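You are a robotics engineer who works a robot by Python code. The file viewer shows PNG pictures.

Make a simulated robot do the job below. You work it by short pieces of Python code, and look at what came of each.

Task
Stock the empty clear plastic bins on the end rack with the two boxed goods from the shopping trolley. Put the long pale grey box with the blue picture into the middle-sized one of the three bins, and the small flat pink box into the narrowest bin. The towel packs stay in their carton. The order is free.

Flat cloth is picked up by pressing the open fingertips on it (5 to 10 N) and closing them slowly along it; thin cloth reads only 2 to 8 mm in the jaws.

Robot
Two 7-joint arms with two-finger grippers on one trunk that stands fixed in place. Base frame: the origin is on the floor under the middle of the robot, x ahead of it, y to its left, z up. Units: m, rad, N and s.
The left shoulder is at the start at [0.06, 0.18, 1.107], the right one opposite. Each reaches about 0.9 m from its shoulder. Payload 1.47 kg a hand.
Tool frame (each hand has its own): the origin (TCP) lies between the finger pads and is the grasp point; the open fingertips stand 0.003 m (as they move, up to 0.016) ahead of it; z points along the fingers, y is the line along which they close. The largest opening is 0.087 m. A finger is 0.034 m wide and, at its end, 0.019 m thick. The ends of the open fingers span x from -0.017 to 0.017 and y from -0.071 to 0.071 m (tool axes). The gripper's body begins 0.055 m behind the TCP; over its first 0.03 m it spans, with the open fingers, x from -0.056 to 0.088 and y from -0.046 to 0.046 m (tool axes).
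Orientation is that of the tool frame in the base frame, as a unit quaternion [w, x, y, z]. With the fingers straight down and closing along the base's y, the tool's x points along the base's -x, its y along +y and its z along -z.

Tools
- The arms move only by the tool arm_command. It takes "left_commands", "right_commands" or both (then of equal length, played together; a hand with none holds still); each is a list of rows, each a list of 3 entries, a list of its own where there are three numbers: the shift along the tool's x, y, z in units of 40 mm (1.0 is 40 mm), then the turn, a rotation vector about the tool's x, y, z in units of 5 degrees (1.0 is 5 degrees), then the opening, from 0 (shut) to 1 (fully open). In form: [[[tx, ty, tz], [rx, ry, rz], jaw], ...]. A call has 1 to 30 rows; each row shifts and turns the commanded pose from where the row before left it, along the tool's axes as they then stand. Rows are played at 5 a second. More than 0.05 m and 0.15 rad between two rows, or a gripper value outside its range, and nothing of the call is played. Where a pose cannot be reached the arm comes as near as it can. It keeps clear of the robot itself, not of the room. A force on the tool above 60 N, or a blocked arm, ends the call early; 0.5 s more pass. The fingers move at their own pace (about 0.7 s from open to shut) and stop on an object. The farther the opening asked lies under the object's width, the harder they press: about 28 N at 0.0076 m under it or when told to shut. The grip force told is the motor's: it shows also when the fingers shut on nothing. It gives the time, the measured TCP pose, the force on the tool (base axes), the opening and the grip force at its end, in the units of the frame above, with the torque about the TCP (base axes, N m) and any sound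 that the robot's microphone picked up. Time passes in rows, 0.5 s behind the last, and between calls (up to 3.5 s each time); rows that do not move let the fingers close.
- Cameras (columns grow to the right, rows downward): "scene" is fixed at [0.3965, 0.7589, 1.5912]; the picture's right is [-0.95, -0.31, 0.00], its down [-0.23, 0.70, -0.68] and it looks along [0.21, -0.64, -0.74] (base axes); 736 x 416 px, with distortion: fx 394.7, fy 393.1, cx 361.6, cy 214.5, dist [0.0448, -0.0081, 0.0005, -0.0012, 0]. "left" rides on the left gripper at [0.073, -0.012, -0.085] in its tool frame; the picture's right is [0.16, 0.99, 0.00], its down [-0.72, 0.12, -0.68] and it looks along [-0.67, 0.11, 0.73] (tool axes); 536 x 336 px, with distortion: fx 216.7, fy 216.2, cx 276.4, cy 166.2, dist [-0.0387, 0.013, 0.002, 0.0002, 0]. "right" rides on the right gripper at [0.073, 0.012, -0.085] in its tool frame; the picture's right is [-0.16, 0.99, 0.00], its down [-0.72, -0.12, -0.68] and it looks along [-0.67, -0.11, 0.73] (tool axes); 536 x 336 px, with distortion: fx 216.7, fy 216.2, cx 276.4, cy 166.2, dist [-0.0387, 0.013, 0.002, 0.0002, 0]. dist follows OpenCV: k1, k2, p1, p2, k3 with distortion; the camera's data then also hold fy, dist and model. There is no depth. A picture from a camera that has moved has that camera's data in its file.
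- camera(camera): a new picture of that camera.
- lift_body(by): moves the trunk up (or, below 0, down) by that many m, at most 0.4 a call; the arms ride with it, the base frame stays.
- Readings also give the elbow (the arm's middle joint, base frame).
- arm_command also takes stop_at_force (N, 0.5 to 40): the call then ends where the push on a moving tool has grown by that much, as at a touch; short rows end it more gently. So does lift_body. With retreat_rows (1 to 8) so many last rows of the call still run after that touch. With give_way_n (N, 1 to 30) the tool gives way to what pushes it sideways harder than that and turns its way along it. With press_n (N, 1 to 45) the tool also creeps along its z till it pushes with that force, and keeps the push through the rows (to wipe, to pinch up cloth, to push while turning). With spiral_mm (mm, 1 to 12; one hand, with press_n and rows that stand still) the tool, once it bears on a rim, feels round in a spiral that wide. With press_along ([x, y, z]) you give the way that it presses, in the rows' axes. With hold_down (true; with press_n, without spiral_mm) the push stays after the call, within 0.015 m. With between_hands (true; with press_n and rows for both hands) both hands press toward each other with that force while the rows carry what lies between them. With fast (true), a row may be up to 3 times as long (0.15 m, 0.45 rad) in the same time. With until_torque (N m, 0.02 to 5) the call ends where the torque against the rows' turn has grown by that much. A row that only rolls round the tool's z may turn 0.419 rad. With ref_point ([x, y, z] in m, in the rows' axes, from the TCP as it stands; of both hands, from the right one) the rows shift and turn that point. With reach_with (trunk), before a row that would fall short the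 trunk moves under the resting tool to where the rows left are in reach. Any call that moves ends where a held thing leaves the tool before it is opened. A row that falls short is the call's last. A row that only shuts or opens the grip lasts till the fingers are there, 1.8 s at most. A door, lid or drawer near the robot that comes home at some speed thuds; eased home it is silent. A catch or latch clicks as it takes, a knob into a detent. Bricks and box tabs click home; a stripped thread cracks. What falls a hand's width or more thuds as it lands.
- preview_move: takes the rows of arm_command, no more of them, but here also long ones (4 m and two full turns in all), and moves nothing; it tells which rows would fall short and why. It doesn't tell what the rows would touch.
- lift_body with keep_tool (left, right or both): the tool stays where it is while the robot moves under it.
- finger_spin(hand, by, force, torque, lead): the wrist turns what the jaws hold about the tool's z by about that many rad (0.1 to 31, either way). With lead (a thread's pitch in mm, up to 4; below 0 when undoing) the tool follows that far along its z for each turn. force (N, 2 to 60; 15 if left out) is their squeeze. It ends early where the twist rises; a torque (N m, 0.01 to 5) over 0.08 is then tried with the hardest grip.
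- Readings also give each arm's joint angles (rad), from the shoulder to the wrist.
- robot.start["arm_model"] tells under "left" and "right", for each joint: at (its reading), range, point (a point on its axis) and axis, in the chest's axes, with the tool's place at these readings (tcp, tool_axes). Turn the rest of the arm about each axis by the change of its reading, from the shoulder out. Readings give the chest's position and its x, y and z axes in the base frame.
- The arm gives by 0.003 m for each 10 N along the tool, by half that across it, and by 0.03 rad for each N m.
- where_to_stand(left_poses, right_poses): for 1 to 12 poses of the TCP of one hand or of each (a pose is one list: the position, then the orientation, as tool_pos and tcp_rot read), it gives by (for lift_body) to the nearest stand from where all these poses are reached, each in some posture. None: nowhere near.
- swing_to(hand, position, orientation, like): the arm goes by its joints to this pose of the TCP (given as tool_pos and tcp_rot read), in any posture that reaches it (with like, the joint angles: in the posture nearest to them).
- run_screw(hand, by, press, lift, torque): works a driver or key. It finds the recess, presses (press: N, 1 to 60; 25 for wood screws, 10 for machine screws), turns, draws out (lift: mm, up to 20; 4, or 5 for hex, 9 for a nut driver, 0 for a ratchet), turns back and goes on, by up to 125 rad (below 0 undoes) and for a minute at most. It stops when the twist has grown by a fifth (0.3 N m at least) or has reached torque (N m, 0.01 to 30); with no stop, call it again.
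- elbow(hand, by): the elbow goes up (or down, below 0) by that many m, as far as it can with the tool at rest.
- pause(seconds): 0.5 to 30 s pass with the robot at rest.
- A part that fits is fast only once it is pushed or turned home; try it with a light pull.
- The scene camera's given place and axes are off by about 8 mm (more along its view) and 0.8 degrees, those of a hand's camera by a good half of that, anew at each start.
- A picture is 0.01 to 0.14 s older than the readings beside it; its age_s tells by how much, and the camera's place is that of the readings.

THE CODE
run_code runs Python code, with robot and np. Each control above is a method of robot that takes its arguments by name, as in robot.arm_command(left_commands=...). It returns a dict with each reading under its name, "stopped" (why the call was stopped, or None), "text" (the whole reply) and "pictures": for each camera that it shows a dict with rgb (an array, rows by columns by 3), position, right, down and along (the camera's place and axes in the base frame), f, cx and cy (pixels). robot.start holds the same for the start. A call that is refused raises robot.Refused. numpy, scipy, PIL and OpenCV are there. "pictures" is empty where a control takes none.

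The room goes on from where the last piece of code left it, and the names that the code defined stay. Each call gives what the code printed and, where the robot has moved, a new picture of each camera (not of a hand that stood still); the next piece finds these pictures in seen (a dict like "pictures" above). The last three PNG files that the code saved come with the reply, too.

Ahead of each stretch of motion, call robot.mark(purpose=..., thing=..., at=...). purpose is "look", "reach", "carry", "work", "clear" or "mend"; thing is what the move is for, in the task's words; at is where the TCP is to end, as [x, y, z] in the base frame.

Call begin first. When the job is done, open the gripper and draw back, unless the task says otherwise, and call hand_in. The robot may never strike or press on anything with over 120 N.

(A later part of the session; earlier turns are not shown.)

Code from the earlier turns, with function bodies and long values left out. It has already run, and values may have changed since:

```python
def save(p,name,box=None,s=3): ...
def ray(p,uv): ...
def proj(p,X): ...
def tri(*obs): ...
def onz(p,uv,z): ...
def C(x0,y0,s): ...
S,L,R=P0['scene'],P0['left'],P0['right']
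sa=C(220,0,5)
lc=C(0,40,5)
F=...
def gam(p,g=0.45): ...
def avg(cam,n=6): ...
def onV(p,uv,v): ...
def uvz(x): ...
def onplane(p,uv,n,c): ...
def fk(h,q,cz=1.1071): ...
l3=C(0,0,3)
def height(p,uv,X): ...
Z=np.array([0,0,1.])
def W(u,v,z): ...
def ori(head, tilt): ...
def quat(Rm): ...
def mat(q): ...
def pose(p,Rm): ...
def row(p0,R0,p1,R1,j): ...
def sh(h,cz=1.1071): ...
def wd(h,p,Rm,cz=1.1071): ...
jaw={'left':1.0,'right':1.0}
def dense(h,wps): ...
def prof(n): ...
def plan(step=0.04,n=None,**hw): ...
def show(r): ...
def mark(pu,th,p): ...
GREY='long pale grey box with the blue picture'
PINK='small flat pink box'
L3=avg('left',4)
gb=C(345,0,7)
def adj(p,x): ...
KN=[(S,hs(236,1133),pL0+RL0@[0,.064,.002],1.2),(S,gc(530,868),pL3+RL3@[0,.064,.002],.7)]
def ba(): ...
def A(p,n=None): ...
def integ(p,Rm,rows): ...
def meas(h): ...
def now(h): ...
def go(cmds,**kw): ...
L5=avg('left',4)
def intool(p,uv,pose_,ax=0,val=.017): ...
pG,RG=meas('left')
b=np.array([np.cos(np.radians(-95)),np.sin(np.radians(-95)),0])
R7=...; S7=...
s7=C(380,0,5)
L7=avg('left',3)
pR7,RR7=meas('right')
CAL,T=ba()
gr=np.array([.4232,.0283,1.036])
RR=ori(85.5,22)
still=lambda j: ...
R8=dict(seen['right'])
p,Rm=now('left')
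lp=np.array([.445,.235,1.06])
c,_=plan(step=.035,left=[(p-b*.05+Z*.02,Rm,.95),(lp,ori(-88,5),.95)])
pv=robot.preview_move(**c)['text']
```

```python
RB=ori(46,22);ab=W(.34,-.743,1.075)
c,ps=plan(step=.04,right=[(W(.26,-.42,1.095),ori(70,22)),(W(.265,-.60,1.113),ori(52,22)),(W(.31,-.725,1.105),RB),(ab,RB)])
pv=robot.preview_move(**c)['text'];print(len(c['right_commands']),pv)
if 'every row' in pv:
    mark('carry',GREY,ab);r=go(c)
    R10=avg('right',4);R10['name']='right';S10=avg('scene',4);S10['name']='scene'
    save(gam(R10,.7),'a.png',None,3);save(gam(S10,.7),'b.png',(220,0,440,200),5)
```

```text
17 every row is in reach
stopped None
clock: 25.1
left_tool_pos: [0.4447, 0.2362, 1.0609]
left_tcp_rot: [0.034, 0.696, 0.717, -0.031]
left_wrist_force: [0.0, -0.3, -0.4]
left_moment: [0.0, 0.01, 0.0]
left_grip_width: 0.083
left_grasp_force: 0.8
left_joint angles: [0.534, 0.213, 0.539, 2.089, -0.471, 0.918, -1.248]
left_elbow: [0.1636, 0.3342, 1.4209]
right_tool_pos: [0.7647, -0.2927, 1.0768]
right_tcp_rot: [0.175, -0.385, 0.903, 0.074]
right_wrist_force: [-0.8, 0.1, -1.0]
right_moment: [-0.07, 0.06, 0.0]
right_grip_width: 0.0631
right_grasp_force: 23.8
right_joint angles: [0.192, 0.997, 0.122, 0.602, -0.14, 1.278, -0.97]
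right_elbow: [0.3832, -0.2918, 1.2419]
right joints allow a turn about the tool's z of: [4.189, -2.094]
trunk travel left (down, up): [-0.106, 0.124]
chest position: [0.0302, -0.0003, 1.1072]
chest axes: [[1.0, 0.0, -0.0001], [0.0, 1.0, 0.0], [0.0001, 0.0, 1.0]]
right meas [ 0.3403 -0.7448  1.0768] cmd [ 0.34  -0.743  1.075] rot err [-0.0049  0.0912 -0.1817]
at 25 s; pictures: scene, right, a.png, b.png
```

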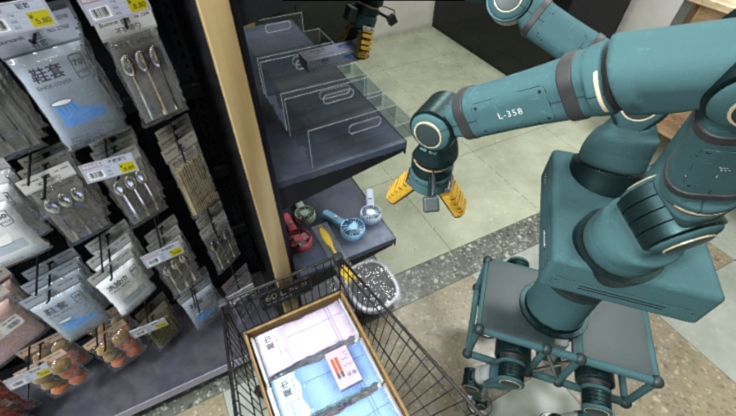

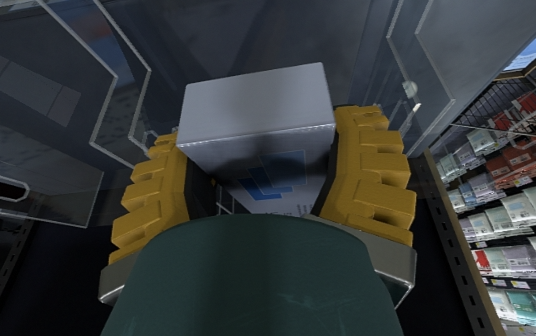

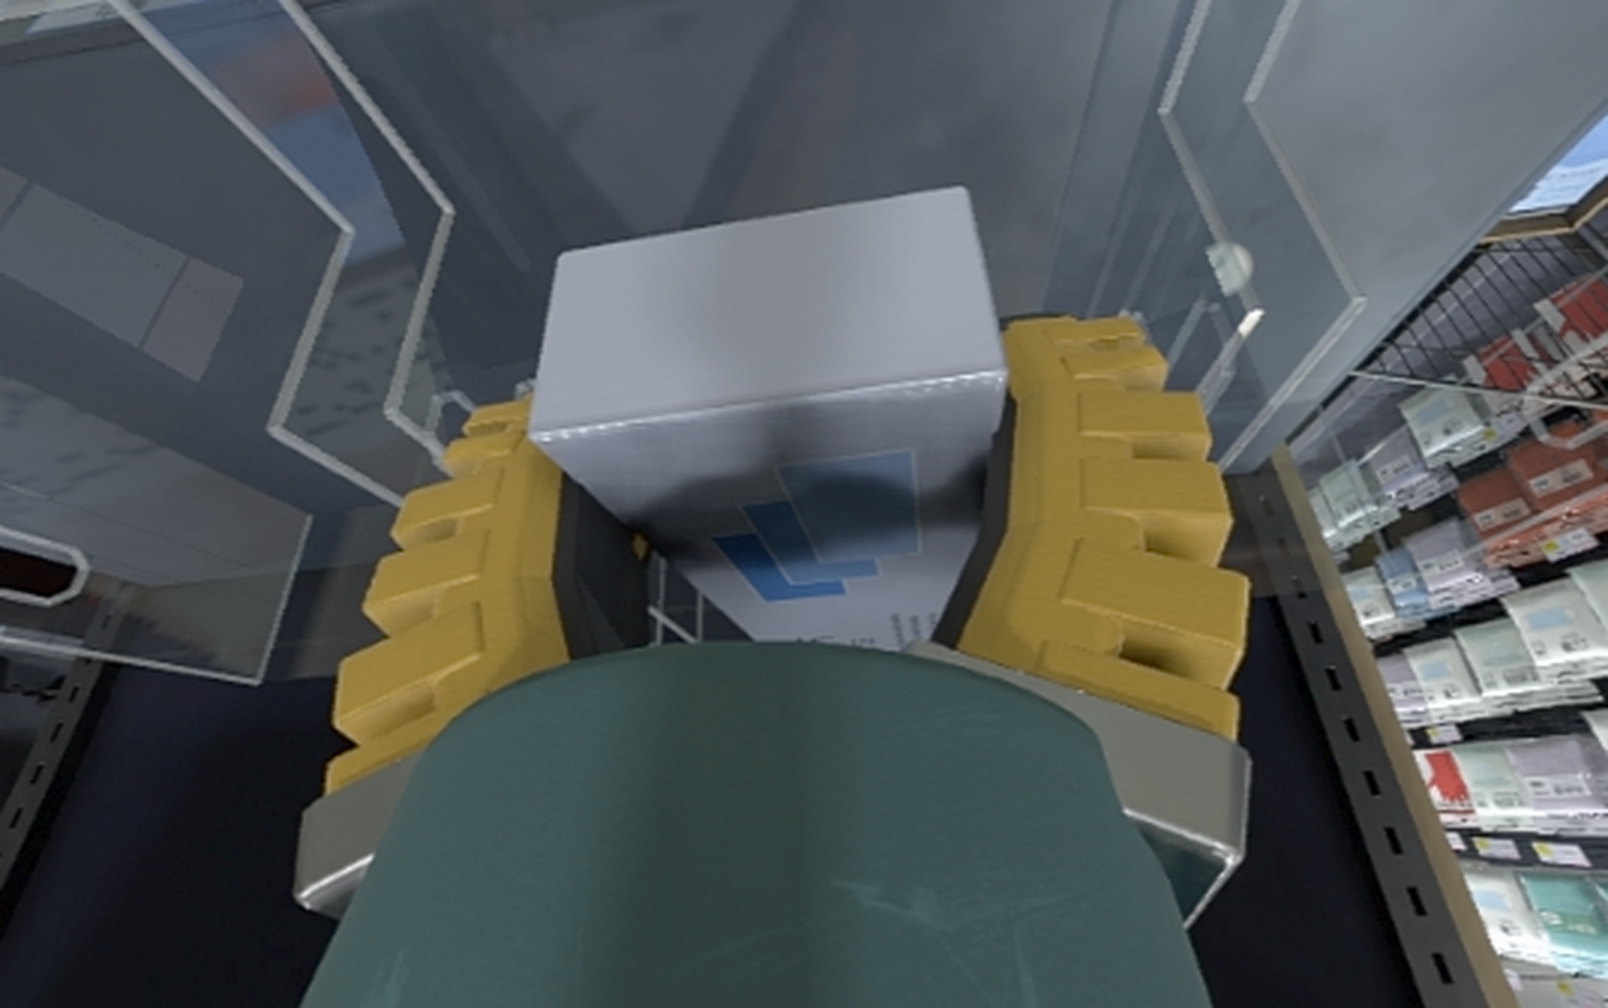

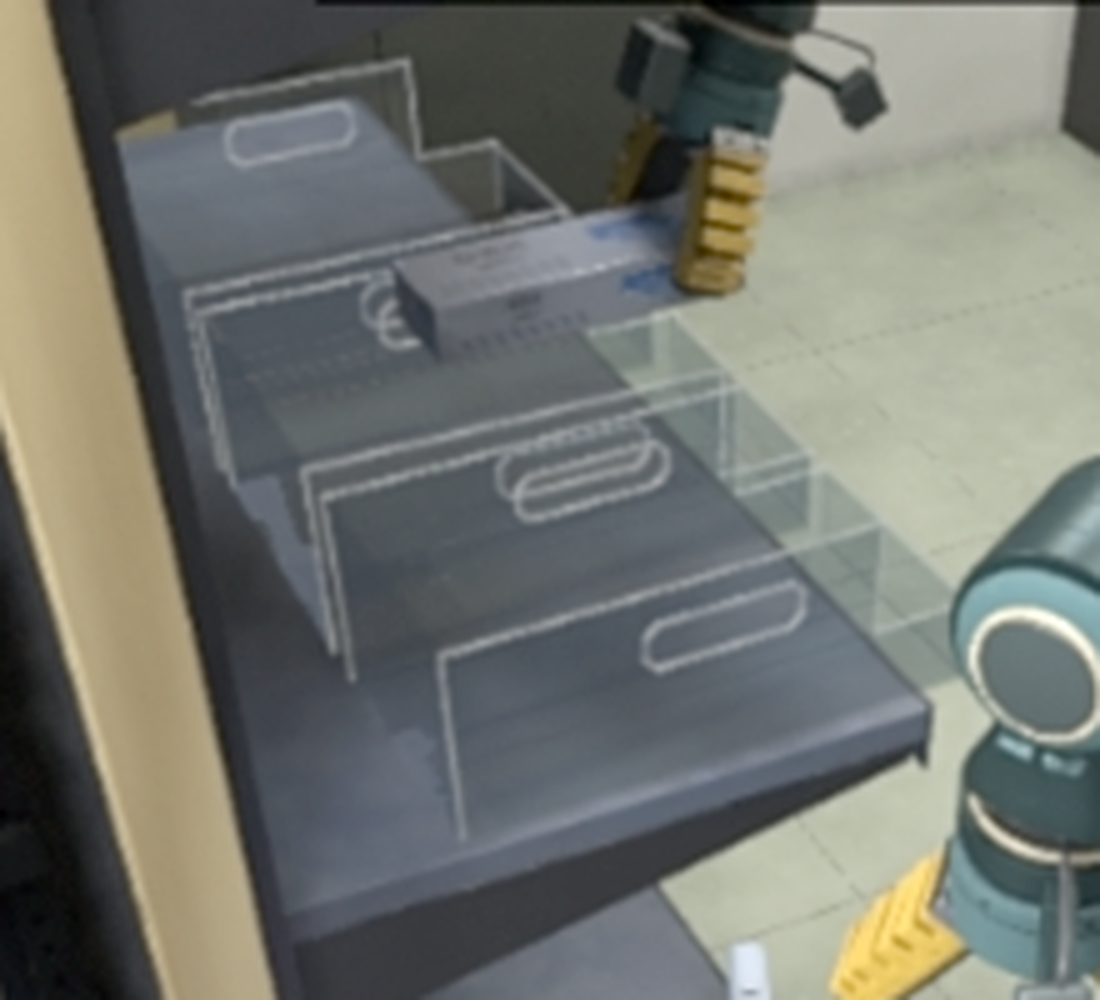

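```python
for k,q in {'w2 step':(1250,100),'w2 topfront':(1360,300),'w3 step':(1165,110),'w3 topfront':(1258,314),'w4 step':(449,210),'w4 topfront':(391,412),'w5 step':(347,230),'w5 topfront':(275,428)}.items(): F[k].append((R10,l3(*q)))
F['w6 topback']=[(L,lc(163,1170)),(R10,l3(260,683))]
CAL,T=ba()
for k in T:
    if k[0] in 'wsp': print(k,uvz(T[k]))
print('floor',height(A(R10),l3(310,517),T['w6 topback']),height(A(S),sa(350,680),T['w2 topback']),height(A(S),sa(235,487),T['w4 topback']),height(A(S),sa(962,678),T['w1 lowfront']))
for q,v in [((437,310),-.709),((441,360),-.709),((672,252),-.713),((675,303),-.713)]: print(uvz(onV(A(S10),sa(*q),v)))
```

```text
Traceback (most recent call last):
  File "code23", line 2, in <module>
    for k,q in {'w2 step':(1250,100),'w2 topfront':(1360,300),'w3 step':(1165,110),'w3 topfront':(1258,314),'w4 step':(449,210),'w4 topfront':(391,412),'w5 step':(347,230),'w5 topfront':(275,428)}.items(): F[k].append((R10,l3(*q)))
                                                                                                                                                                                                              ~^^^
KeyError: 'w5 topfront'
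at 25 s; pictures: none, as the robot has not moved
```

```python
F['w5 topfront']=[(S,sa(568,212)),(R10,l3(275,428))]
F['w6 topback']=[(L,lc(163,1170)),(R10,l3(260,683))]
CAL,T=ba()
for k in T:
    if k[0] in 'wsp': print(k,uvz(T[k]))
print('floor',height(A(R10),l3(310,517),T['w6 topback']),height(A(S),sa(350,680),T['w2 topback']),height(A(S),sa(235,487),T['w4 topback']),height(A(S),sa(962,678),T['w1 lowfront']))
for q,v in [((437,310),-.709),((441,360),-.709),((672,252),-.713),((675,303),-.713)]: print(uvz(onV(A(S10),sa(*q),v)))
```

```text
[[-0.0038  0.0045 -0.0011  0.002   0.0035 -0.0083]
 [-0.0001 -0.0038 -0.0004 -0.0029  0.0061 -0.0116]
 [ 0.0046  0.0071  0.006   0.0045  0.0017 -0.0156]] 0.9377032473483073 [-0.6813 -0.3184 -1.9806 -2.0233 -0.4579  0.7011]
w1 lowfront [ 0.2917 -0.4866  0.9811]
w1 step [ 0.3546 -0.4766  0.9863]
w2 lowfront [ 0.298  -0.6403  0.9776]
w2 step [ 0.3568 -0.6347  0.9816]
w2 topfront [ 0.3565 -0.6347  1.0458]
w3 lowfront [ 0.2987 -0.6563  0.9808]
w3 step [ 0.3567 -0.6549  0.982 ]
w3 topfront [ 0.3569 -0.6543  1.0465]
w4 lowfront [ 0.299  -0.8412  0.9829]
w4 step [ 0.3566 -0.8377  0.9853]
w4 topfront [ 0.3582 -0.8378  1.0477]
w5 lowfront [ 0.299  -0.867   0.9869]
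w5 step [ 0.357  -0.8668  0.9867]
w2 topback [ 0.5985 -0.6204  1.0491]
w3 topback [ 0.5991 -0.6447  1.0507]
w4 topback [ 0.5983 -0.8322  1.0494]
w5 topback [ 0.5997 -0.8533  1.0505]
shelf corner [ 0.3208 -0.4677  0.9355]
pink1 [ 0.6507 -0.1641  0.5751]
pink2 [ 0.6475 -0.0644  0.5764]
pink3 [ 0.7074 -0.0631  0.5745]
pink4 [ 0.7089 -0.1626  0.5766]
pic1 [ 0.7382 -0.2446  0.5893]
pic2 [ 0.777  -0.2244  0.5898]
pic3 [ 0.7878 -0.2328  0.5914]
w1 topback [ 0.5928 -0.4679  1.0492]
w1 botback [ 0.5918 -0.4698  0.9376]
w5 topfront [ 0.3574 -0.8652  1.049 ]
w6 topback [ 0.6073 -1.1175  1.0486]
floor 0.9375641402572475 0.9373535173934995 0.9401201088258657 0.931140638403988
[ 0.4991 -0.709   1.0866]
[ 0.4997 -0.709   1.0587]
[ 0.3589 -0.713   1.089 ]
[ 0.3572 -0.713   1.0596]
at 25 s; pictures: none, as the robot has not moved
```

```python
pl=W(.36,-.743,.963)
c,_=plan(step=.028,right=[(W(.356,-.743,1.02),RB),(W(.36,-.743,.975),RB)]);pv=robot.preview_move(**c)['text'];print(pv)
if 'every row' in pv:
    mark('carry',GREY,pl);r=go(c)
    if not r['stopped'] and np.linalg.norm(r['right_wrist_force'])<3:
        c,_=plan(n=5,right=[(W(.36,-.743,.955),RB)]);r=go(c,stop_at_force=2.5)
    S11=avg('scene',4);S11['name']='scene';save(gam(S11,.7),'b.png',(220,0,440,200),5)
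```

```text
every row is in reach
stopped None
clock: 26.9
left_tool_pos: [0.4446, 0.236, 1.061]
left_tcp_rot: [0.034, 0.696, 0.717, -0.031]
left_wrist_force: [-0.1, -0.1, -0.3]
left_moment: [-0.02, -0.01, -0.04]
left_grip_width: 0.083
left_grasp_force: 0.7
left_joint angles: [0.534, 0.213, 0.539, 2.089, -0.471, 0.918, -1.248]
left_elbow: [0.1634, 0.3361, 1.4214]
right_tool_pos: [0.778, -0.2784, 0.9767]
right_tcp_rot: [0.176, -0.385, 0.903, 0.074]
right_wrist_force: [0.1, -0.7, -0.6]
right_moment: [-0.05, 0.03, 0.02]
right_grip_width: 0.0631
right_grasp_force: 23.9
right_joint angles: [0.222, 1.112, 0.119, 0.667, -0.141, 1.098, -0.99]
right_elbow: [0.3941, -0.2889, 1.202]
right joints allow a turn about the tool's z of: [4.189, -2.094]
trunk travel left (down, up): [-0.106, 0.124]
chest position: [0.0301, -0.0003, 1.1072]
chest axes: [[1.0, 0.0, 0.0], [0.0, 1.0, 0.0], [0.0, 0.0, 1.0]]
right meas [ 0.3598 -0.7439  0.9767] cmd [ 0.36  -0.743  0.975] rot err [ 0.0391 -0.0124 -0.1902]
stopped None
clock: 28.2
left_tool_pos: [0.4446, 0.236, 1.061]
left_tcp_rot: [0.034, 0.696, 0.717, -0.031]
left_wrist_force: [-0.2, -0.2, 1.0]
left_moment: [-0.01, 0.01, -0.03]
left_grip_width: 0.083
left_grasp_force: 1.1
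left_joint angles: [0.534, 0.213, 0.539, 2.089, -0.471, 0.918, -1.248]
left_elbow: [0.1634, 0.3361, 1.4214]
right_tool_pos: [0.7772, -0.2789, 0.9559]
right_tcp_rot: [0.176, -0.385, 0.903, 0.074]
right_wrist_force: [-0.1, -0.2, -0.1]
right_moment: [-0.07, 0.05, -0.02]
right_grip_width: 0.0631
right_grasp_force: 23.8
right_joint angles: [0.232, 1.133, 0.119, 0.681, -0.141, 1.063, -0.998]
right_elbow: [0.3976, -0.2908, 1.193]
right joints allow a turn about the tool's z of: [4.189, -2.094]
trunk travel left (down, up): [-0.106, 0.124]
chest position: [0.0301, -0.0004, 1.1072]
chest axes: [[1.0, 0.0, 0.0], [0.0, 1.0, 0.0001], [0.0, -0.0001, 1.0]]
right meas [ 0.3589 -0.7437  0.9559] cmd [ 0.36  -0.743  0.955] rot err [ 0.0391 -0.0124 -0.1902]
at 28 s; pictures: scene, right, b.png
```

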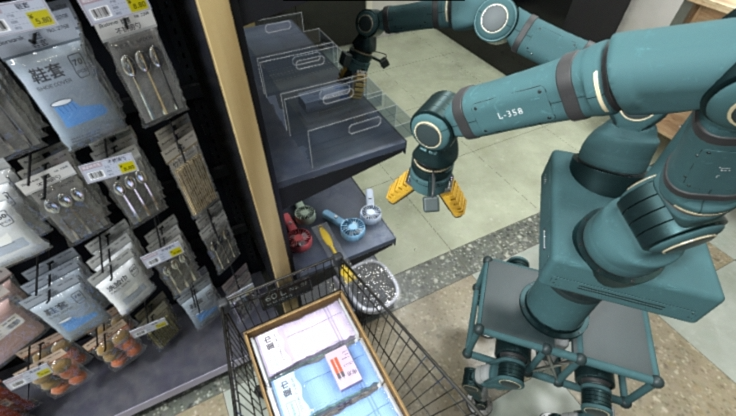

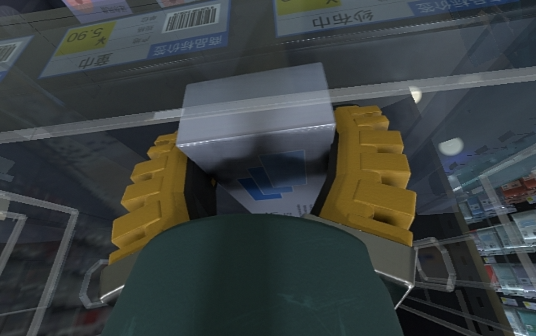

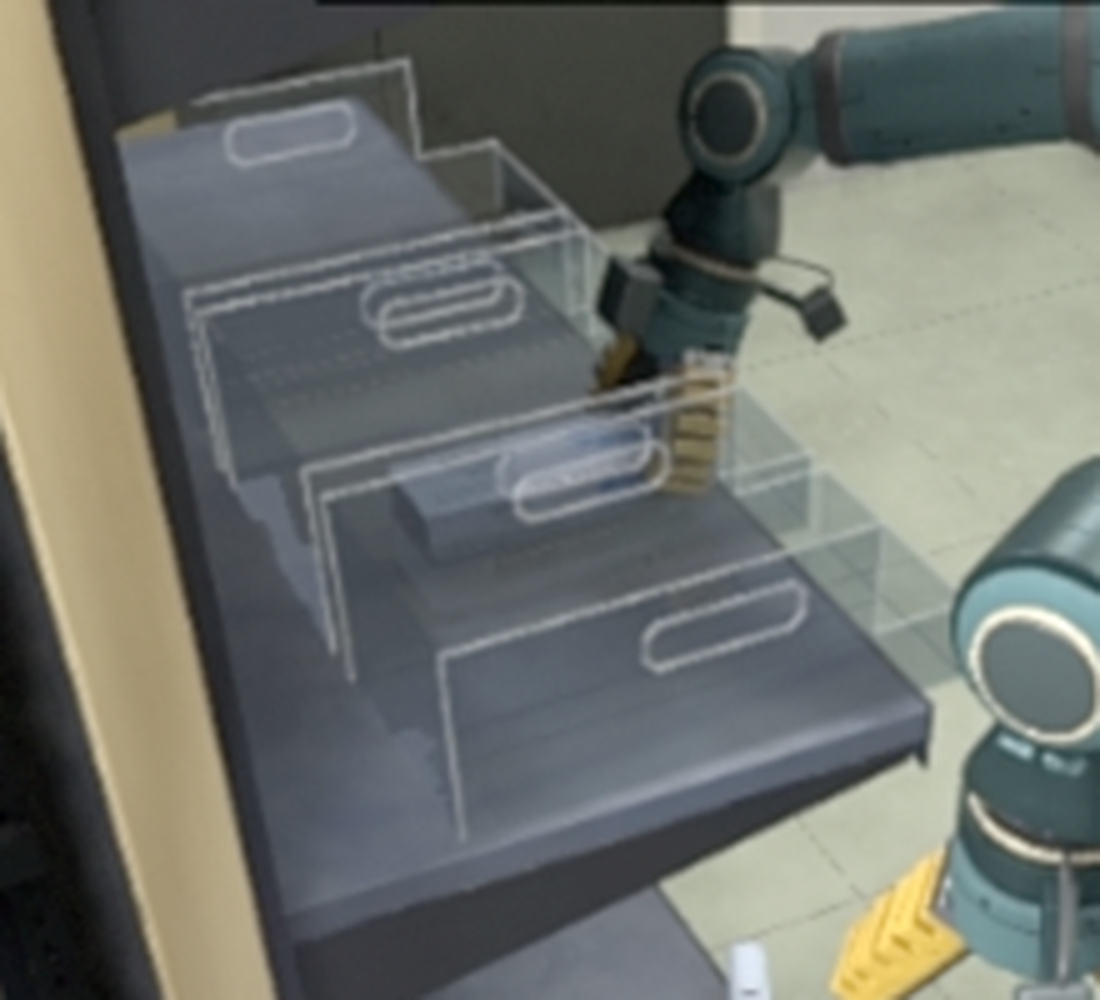

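```python
mark('carry',GREY,W(.36,-.743,.95))
c,_=plan(n=5,right=[(W(.36,-.743,.944),RB)]);r=go(c,stop_at_force=2.5)
```

```text
stopped stopped in row 3 (right hand): the force on the tool changed by as much as was asked; the commanded pose now lies on the row's line, as far along as the tool got
clock: 29.2
left_tool_pos: [0.4445, 0.2361, 1.0609]
left_tcp_rot: [0.034, 0.696, 0.717, -0.031]
left_wrist_force: [0.6, 0.7, 0.0]
left_moment: [0.0, -0.01, 0.0]
left_grip_width: 0.083
left_grasp_force: 0.9
left_joint angles: [0.534, 0.213, 0.539, 2.089, -0.471, 0.918, -1.248]
left_elbow: [0.1634, 0.3361, 1.4214]
right_tool_pos: [0.777, -0.2788, 0.9558]
right_tcp_rot: [0.175, -0.385, 0.903, 0.074]
right_wrist_force: [-0.3, 0.4, 0.7]
right_moment: [-0.06, 0.02, -0.02]
right_grip_width: 0.0631
right_grasp_force: 23.8
right_joint angles: [0.232, 1.133, 0.119, 0.682, -0.141, 1.063, -0.997]
right_elbow: [0.3976, -0.2908, 1.193]
right joints allow a turn about the tool's z of: [4.189, -2.094]
trunk travel left (down, up): [-0.106, 0.124]
chest position: [0.0301, -0.0003, 1.1072]
chest axes: [[1.0, 0.0, 0.0], [0.0, 1.0, 0.0], [0.0, 0.0, 1.0]]
stopped in row 3 (right hand): the force on the tool changed by as much as was asked; the commanded pose now lies on the row's line, as far along as the tool got
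right meas [ 0.3588 -0.7435  0.9558] cmd [ 0.3588 -0.7435  0.9558] rot err [0. 0. 0.]
at 29 s; pictures: scene
```

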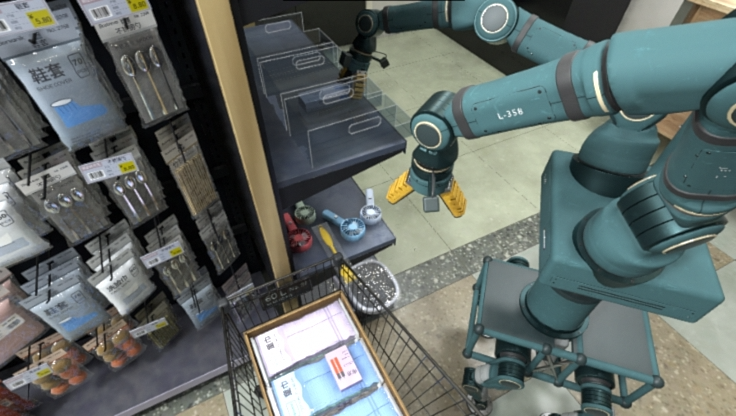

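```python
jaw['right']=.9;out=W(.16,-.71,1.10)
c,_=plan(step=.04,right=[(W(.352,-.743,1.005),RB,.9),(W(.31,-.74,1.06),RB,.9),(out,ori(35,12),1.0)])
c['right_commands']=[still(.78),still(.9),still(.9)]+c['right_commands']
pv=robot.preview_move(**c)['text'];print(pv)
if 'every row' in pv:
    mark('clear',GREY,out);r=go(c)
    S12=avg('scene',4);S12['name']='scene';save(gam(S12,.7),'b.png',(220,0,440,200),5)
    R12=avg('right',4);R12['name']='right';save(gam(R12,.7),'a.png',None,3)
```

```text
every row is in reach
stopped None
clock: 33.1
left_tool_pos: [0.4447, 0.2359, 1.0609]
left_tcp_rot: [0.034, 0.696, 0.717, -0.031]
left_wrist_force: [-0.4, 0.5, 0.2]
left_moment: [0.01, 0.02, -0.02]
left_grip_width: 0.083
left_grasp_force: 1.0
left_joint angles: [0.534, 0.213, 0.539, 2.089, -0.471, 0.918, -1.248]
left_elbow: [0.1634, 0.3361, 1.4214]
right_tool_pos: [0.6117, -0.3941, 1.1003]
right_tcp_rot: [0.102, -0.296, 0.949, 0.032]
right_wrist_force: [-0.6, -0.9, 0.5]
right_moment: [0.0, 0.03, -0.02]
right_grip_width: 0.0847
right_grasp_force: 0.1
right_joint angles: [0.309, 0.501, 0.012, 1.328, -0.19, 1.082, -0.864]
right_elbow: [0.2566, -0.3381, 1.3701]
right joints allow a turn about the tool's z of: [4.538, -2.443]
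trunk travel left (down, up): [-0.106, 0.124]
chest position: [0.0302, -0.0004, 1.1072]
chest axes: [[1.0, -0.0001, -0.0001], [0.0001, 1.0, 0.0001], [0.0001, -0.0001, 1.0]]
right meas [ 0.1601 -0.7098  1.1003] cmd [ 0.16 -0.71  1.1 ] rot err [ 0.0542 -0.2757  0.3481]
at 33 s; pictures: scene, right, b.png, a.png
```

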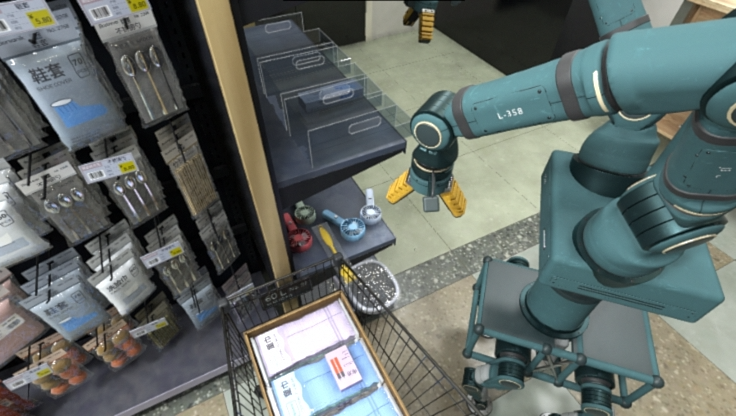

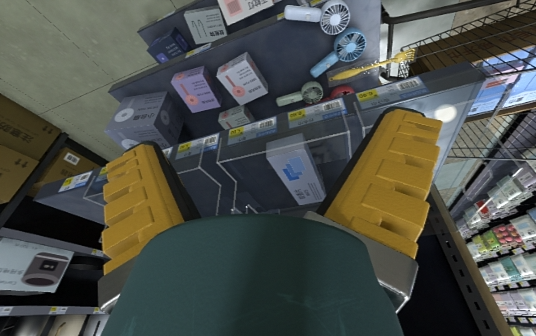

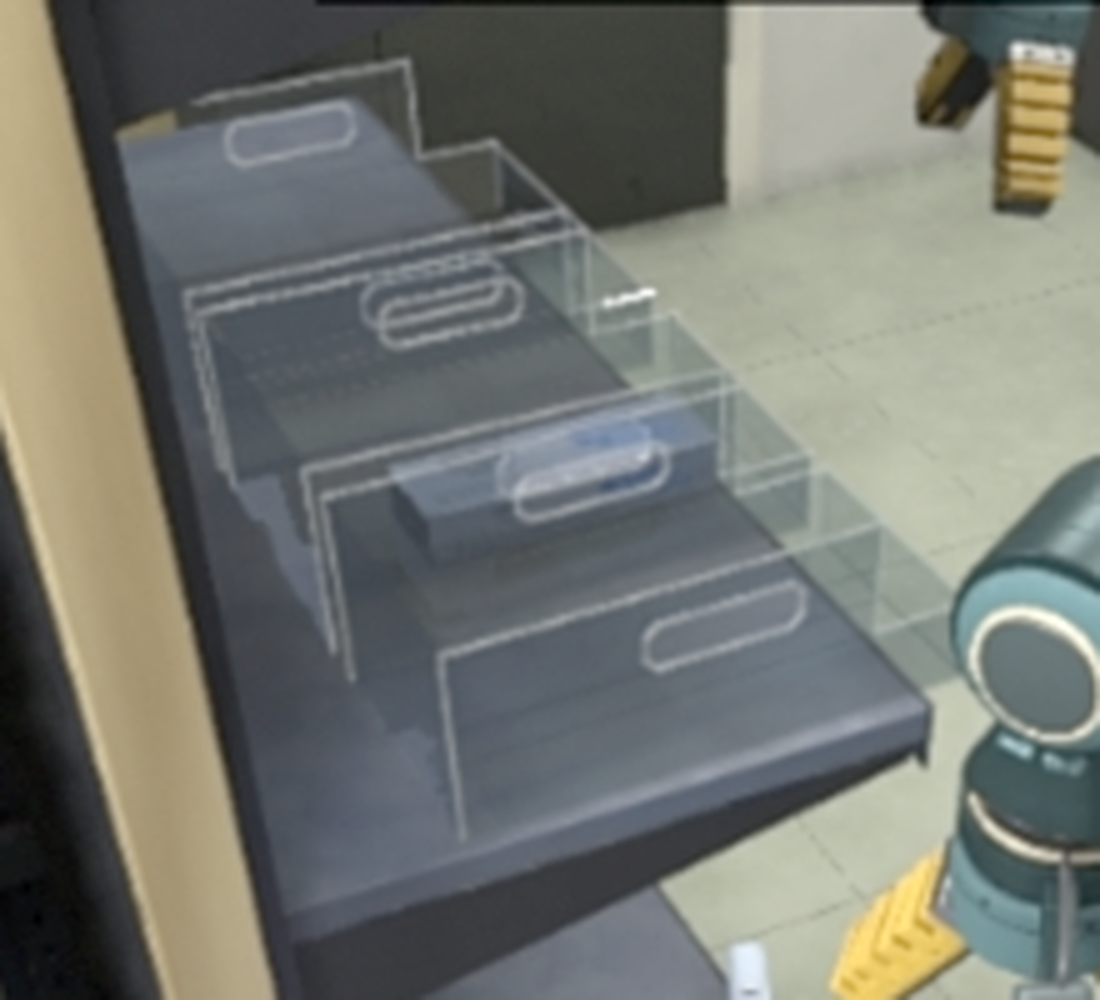

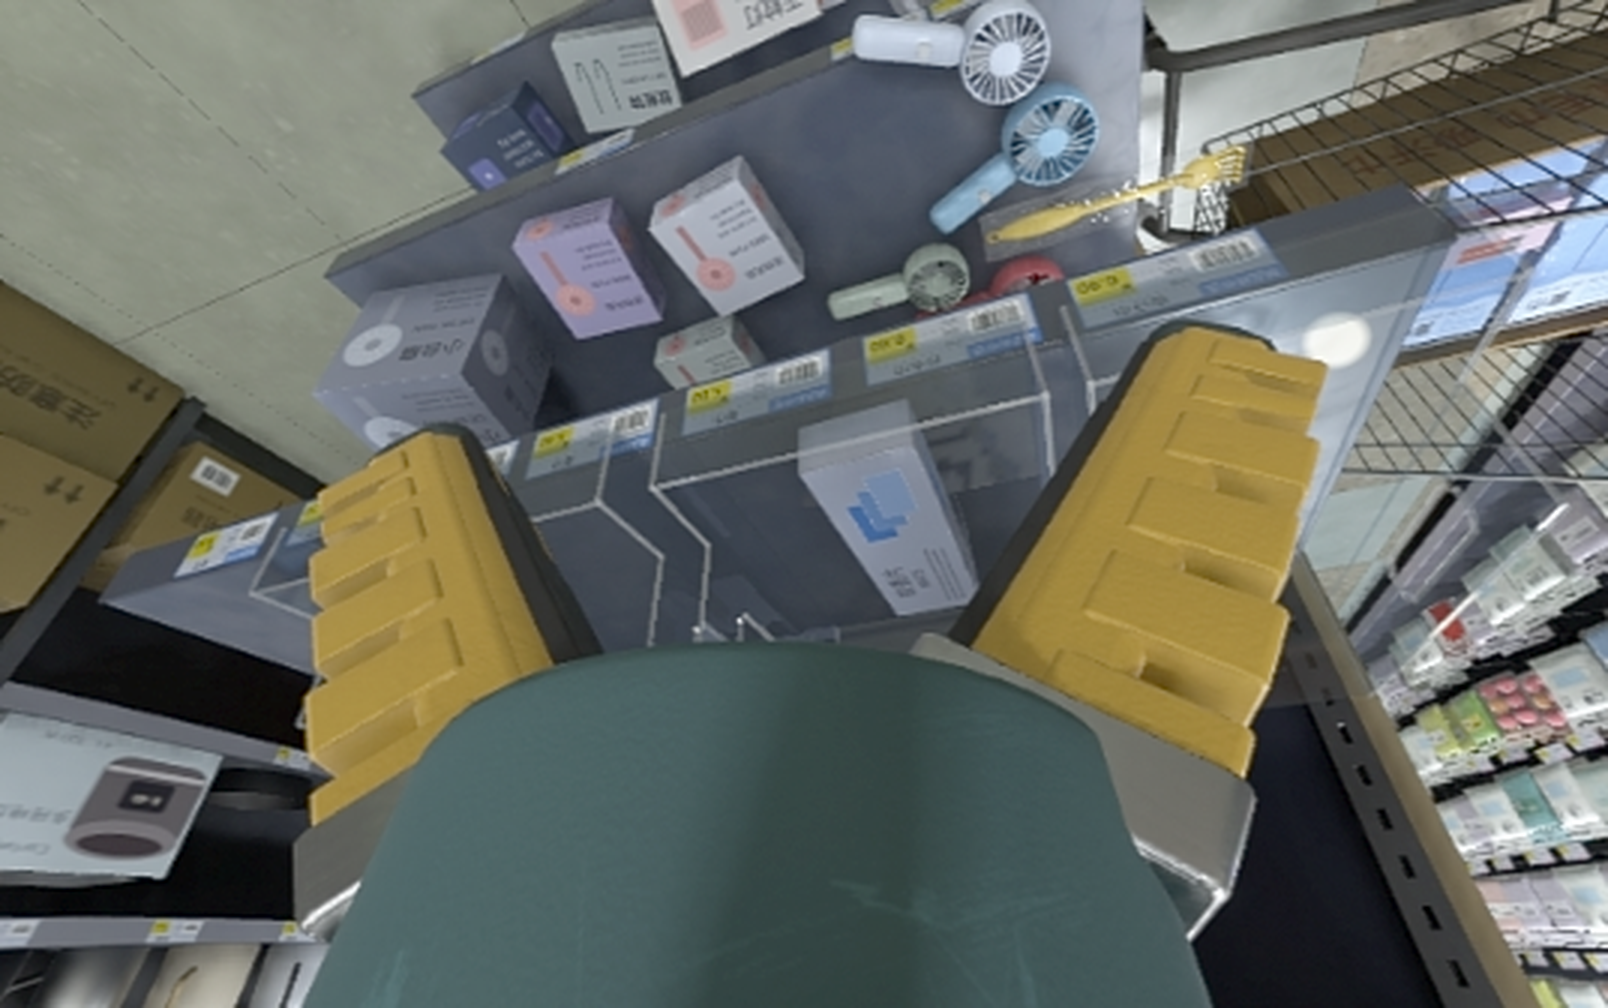

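```python
RP=ori(-44.5,0);pp=W(.679,-.114,.635)
c,_=plan(step=.045,left=[(W(.665,-.116,.75),ori(-50,0),.92),(pp,RP,.92)])
pv=robot.preview_move(**c)['text'];print(len(c['left_commands']),pv)
c2,_=plan(step=.045,left=[(W(.665,-.116,.75),ori(-50,0),.92),(W(.679,-.114,.57),RP,.92)]);pv2=robot.preview_move(**c2)['text'];print(pv2)
if 'every row' in pv and 'every row' in pv2:
    mark('reach',PINK,pp);r=go(c)
    L13=avg('left',4);L13['name']='left';save(L13,'a.png',None,3)
```

```text
14 every row is in reach
every row is in reach
stopped None
clock: 36.4
left_tool_pos: [0.564, 0.3956, 0.6336]
left_tcp_rot: [0.0, 0.383, 0.924, -0.003]
left_wrist_force: [0.8, -1.4, 0.3]
left_moment: [0.0, -0.01, 0.0]
left_grip_width: 0.0809
left_grasp_force: 1.1
left_joint angles: [0.583, 1.304, 0.08, 1.218, -0.744, 0.555, -0.728]
left_elbow: [0.3625, 0.3835, 1.0972]
right_tool_pos: [0.6118, -0.3939, 1.1004]
right_tcp_rot: [0.102, -0.296, 0.949, 0.032]
right_wrist_force: [-0.5, -0.7, 1.1]
right_moment: [-0.01, 0.0, 0.0]
right_grip_width: 0.0847
right_grasp_force: 0.4
right_joint angles: [0.309, 0.504, 0.012, 1.328, -0.19, 1.08, -0.864]
right_elbow: [0.2576, -0.3437, 1.3726]
left joints allow a turn about the tool's z of: [2.443, -4.887]
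trunk travel left (down, up): [-0.106, 0.124]
chest position: [0.0295, -0.0004, 1.1099]
chest axes: [[1.0, 0.0, 0.0001], [0.0, 1.0, 0.0], [-0.0001, 0.0, 1.0]]
left meas [ 0.6796 -0.1132  0.6336] cmd [ 0.679 -0.114  0.635] rot err [ 0.3181 -0.1301  0.5282]
at 36 s; pictures: scene, left, a.png
```

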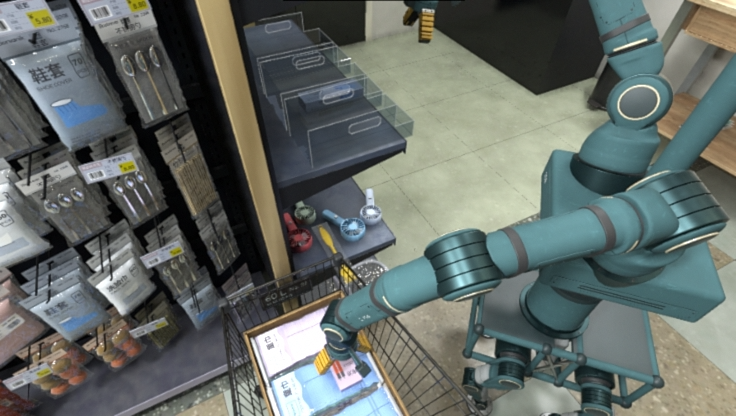

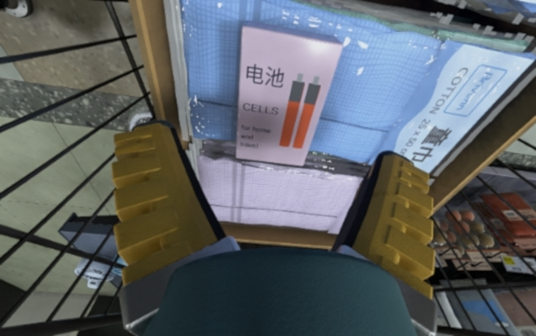

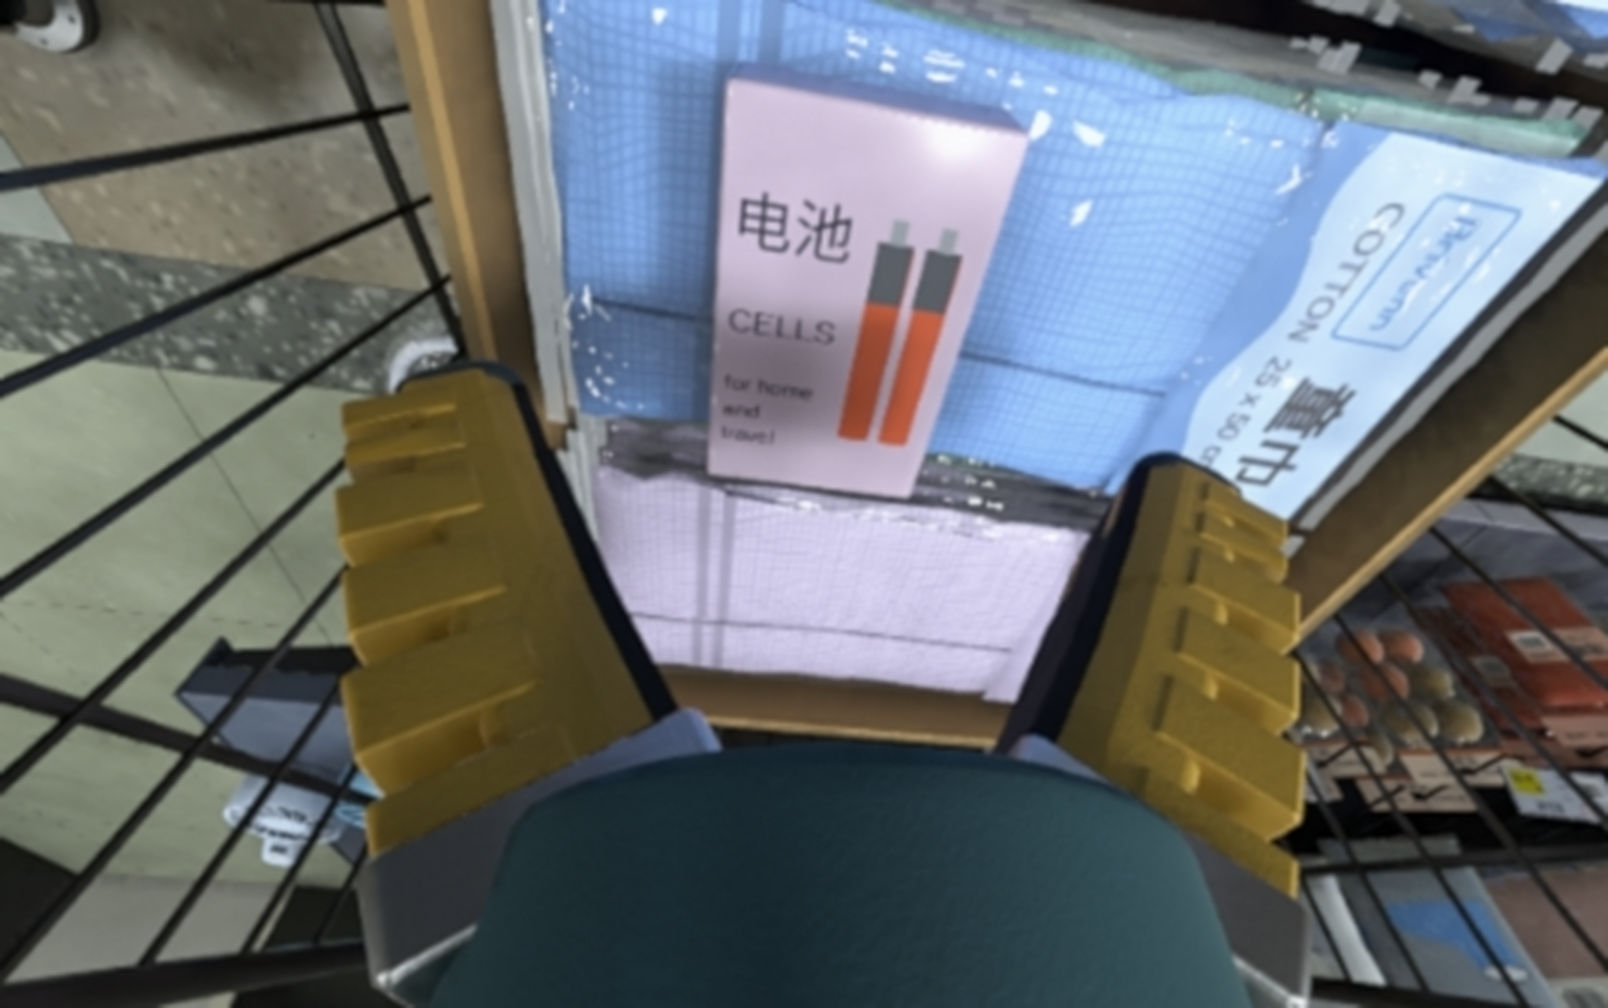

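```python
for k,q in {'pink1':(707,475),'pink2':(726,78),'pink3':(1030,133),'pink4':(909,497)}.items(): F[k].append((L13,l3(*q)))
for k,q in {'w4 lowfront':(653,487),'w3 lowfront':(1046,395),'w2 lowfront':(1091,384),'w5 lowfront':(599,501),'w4 step':(708,547),'w5 step':(662,558)}.items(): F[k].append((R12,l3(*q)))
F['w1 step']=[(S,sa(875,632)),(L,lc(118,314))]
CAL,T=ba()
for k in T:
    if k[:2] in ('w1','w2','pi','ca','gr'): print(k,uvz(T[k]))
print(uvz(np.mean([T['pink%d'%i] for i in (1,2,3,4)],0)))
d=T['pink1']+T['pink4']-T['pink2']-T['pink3'];print(np.degrees(np.arctan2(d[1],d[0])))
print([height(A(L3),gb(*b_),T[k]) for k,b_ in [('pink1',(297,165)),('pink4',(82,603)),('pink2',(1025,310))]],height(A(L13),l3(1003,112),T['pink3']))
for q in [(212,120),(360,141)]: print('tips',intool(A(L5),q,(pG,RG)))
```

```text
[[-0.0058  0.0022 -0.0008 -0.002   0.0059 -0.0032]
 [-0.0006 -0.0053  0.0012 -0.004   0.0036 -0.003 ]
 [ 0.0039  0.0029  0.0034  0.0025  0.0001 -0.0085]] 1.0355359765286738 [-0.3135 -0.4206 -1.3559 -2.7589 -0.7279 -0.076 ]
w1 lowfront [ 0.2898 -0.4836  0.9789]
w1 step [ 0.351  -0.4787  0.9804]
w2 lowfront [ 0.2943 -0.6345  0.9784]
w2 step [ 0.3545 -0.6335  0.9783]
w2 topfront [ 0.3543 -0.6336  1.0429]
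w2 topback [ 0.5952 -0.6251  1.0442]
grey1 [ 0.6283 -0.2761  0.587 ]
grey2 [ 0.6273 -0.214   0.5858]
grey3 [ 0.815  -0.2116  0.5883]
grey4 [ 0.812  -0.2734  0.5916]
pink1 [ 0.6518 -0.1645  0.5736]
pink2 [ 0.6499 -0.0635  0.5746]
pink3 [ 0.71   -0.0628  0.573 ]
pink4 [ 0.7108 -0.1625  0.5741]
carton1 [ 0.5927 -0.3217  0.5678]
carton2 [ 0.8831 -0.3202  0.5701]
pic1 [ 0.7395 -0.2452  0.5866]
pic2 [ 0.7785 -0.2252  0.5873]
pic3 [ 0.7892 -0.2337  0.5889]
w1 topback [ 0.5902 -0.4722  1.0449]
w1 botback [ 0.5896 -0.4736  0.9326]
[ 0.6806 -0.1133  0.5738]
-44.70381097460409
[np.float64(0.5570145940715703), np.float64(0.5551281211143608), np.float64(0.5535372458508006)] 0.5511020497712936
tips [ 0.017  -0.0351  0.0136]
tips [0.017  0.042  0.0132]
at 36 s; pictures: none, as the robot has not moved
```

```python
RP=ori(-44.3,0);pg=W(.6802,-.1135,.574)
c,_=plan(step=.02,left=[(pg,RP,.88)])
c['left_commands']+=[still(.78),still(.68),still(.57),still(.57)]
mark('reach',PINK,pg);r=go(c)
L14=avg('left',3);L14['name']='left';save(gam(L14,.8),'a.png',None,3)
```

```text
stopped None
clock: 39.8
left_tool_pos: [0.5651, 0.3954, 0.574]
left_tcp_rot: [0.0, 0.379, 0.925, -0.004]
left_wrist_force: [-0.5, 1.0, -0.6]
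left_mean force: [-0.2, 0.0, 0.09]
left_moment: [-0.02, 0.0, 0.0]
left_grip_width: 0.0592
left_grasp_force: 21.8
left_joint angles: [0.611, 1.477, 0.089, 1.018, -0.735, 0.567, -0.777]
left_elbow: [0.3609, 0.3719, 1.0352]
right_tool_pos: [0.612, -0.3939, 1.1003]
right_tcp_rot: [0.102, -0.296, 0.949, 0.032]
right_wrist_force: [0.4, -1.0, -0.1]
right_mean force: [-0.09, 0.16, 0.24]
right_moment: [-0.03, -0.02, 0.0]
right_grip_width: 0.0847
right_grasp_force: 0.3
right_joint angles: [0.309, 0.504, 0.012, 1.328, -0.19, 1.08, -0.864]
right_elbow: [0.2576, -0.3437, 1.3726]
left joints allow a turn about the tool's z of: [2.443, -4.712]
trunk travel left (down, up): [-0.106, 0.124]
chest position: [0.0296, -0.0004, 1.1099]
chest axes: [[1.0, 0.0, 0.0], [0.0, 1.0, 0.0], [0.0, 0.0, 1.0]]
left meas [ 0.6802 -0.1141  0.574 ] cmd [ 0.6802 -0.1135  0.574 ] rot err [ 0.4247 -0.1729  0.2607]
at 40 s; pictures: scene, left, a.png
```

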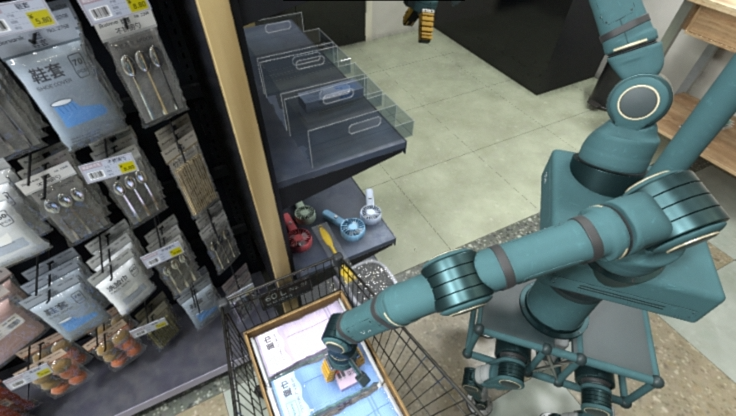

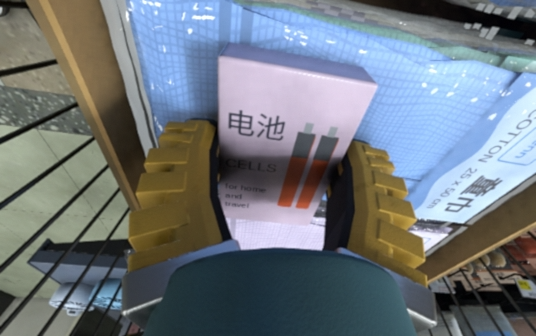

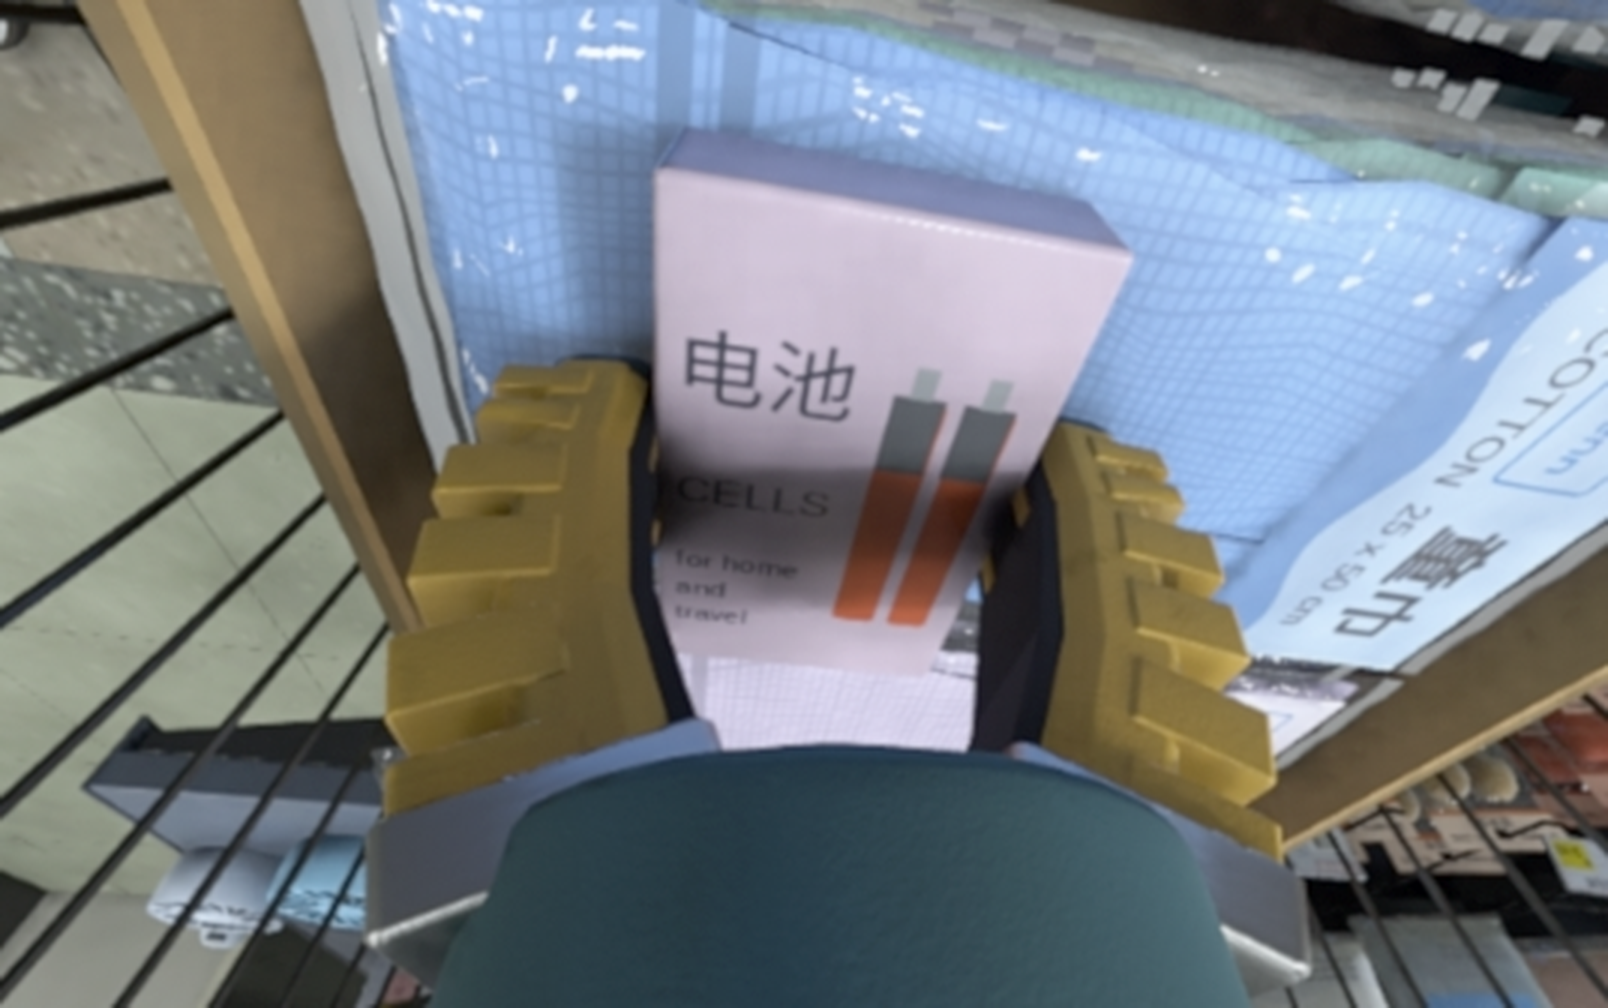

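```python
RA=ori(46,0);aa=W(.345,-.555,1.068)
c,ps=plan(step=.044,left=[(W(.672,-.118,.70),ori(-42,0)),(W(.56,-.19,.89),ori(-15,0)),(W(.35,-.36,1.055),ori(28,0)),(W(.30,-.48,1.078),ori(43,0)),(aa,RA)])
print(len(c['left_commands']))
pv=robot.preview_move(**c)['text'];print(pv,robot.preview_move(left_commands=[row(*now('left'),aa,RA,.57),row(aa,RA,W(.385,-.555,.95),RA,.57)])['text'])
if 'every row' in pv:
    mark('carry',PINK,aa);r=go(c)
    L15=avg('left',4);L15['name']='left';save(gam(L15,.7),'a.png',None,3)
    S15=avg('scene',3);S15['name']='scene';save(gam(S15,.7),'b.png',(220,0,440,200),5)
```

```text
24
every row is in reach every row is in reach
stopped None
clock: 45.0
left_tool_pos: [0.634, -0.1532, 1.0699]
left_tcp_rot: [-0.001, -0.389, 0.921, 0.0]
left_wrist_force: [-0.3, 0.2, -0.9]
left_moment: [0.03, 0.06, -0.02]
left_grip_width: 0.0592
left_grasp_force: 21.3
left_joint angles: [-0.6, 1.182, -0.101, 0.719, -0.201, 1.435, 1.398]
left_elbow: [0.3538, 0.0317, 1.2715]
right_tool_pos: [0.6115, -0.3938, 1.1001]
right_tcp_rot: [0.102, -0.296, 0.949, 0.032]
right_wrist_force: [-0.2, 0.3, 1.2]
right_moment: [-0.02, 0.01, 0.0]
right_grip_width: 0.0847
right_grasp_force: 0.6
right_joint angles: [0.307, 0.503, 0.012, 1.325, -0.19, 1.084, -0.864]
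right_elbow: [0.258, -0.3449, 1.3665]
left joints allow a turn about the tool's z of: [4.538, -1.745]
trunk travel left (down, up): [-0.106, 0.124]
chest position: [0.0299, 0.0008, 1.1075]
chest axes: [[1.0, 0.0, -0.0003], [0.0, 1.0, 0.0002], [0.0003, -0.0002, 1.0]]
left meas [ 0.3448 -0.5536  1.0699] cmd [ 0.345 -0.555  1.068] rot err [-0.0448  0.1055  0.2048]
at 45 s; pictures: scene, left, a.png, b.png
```

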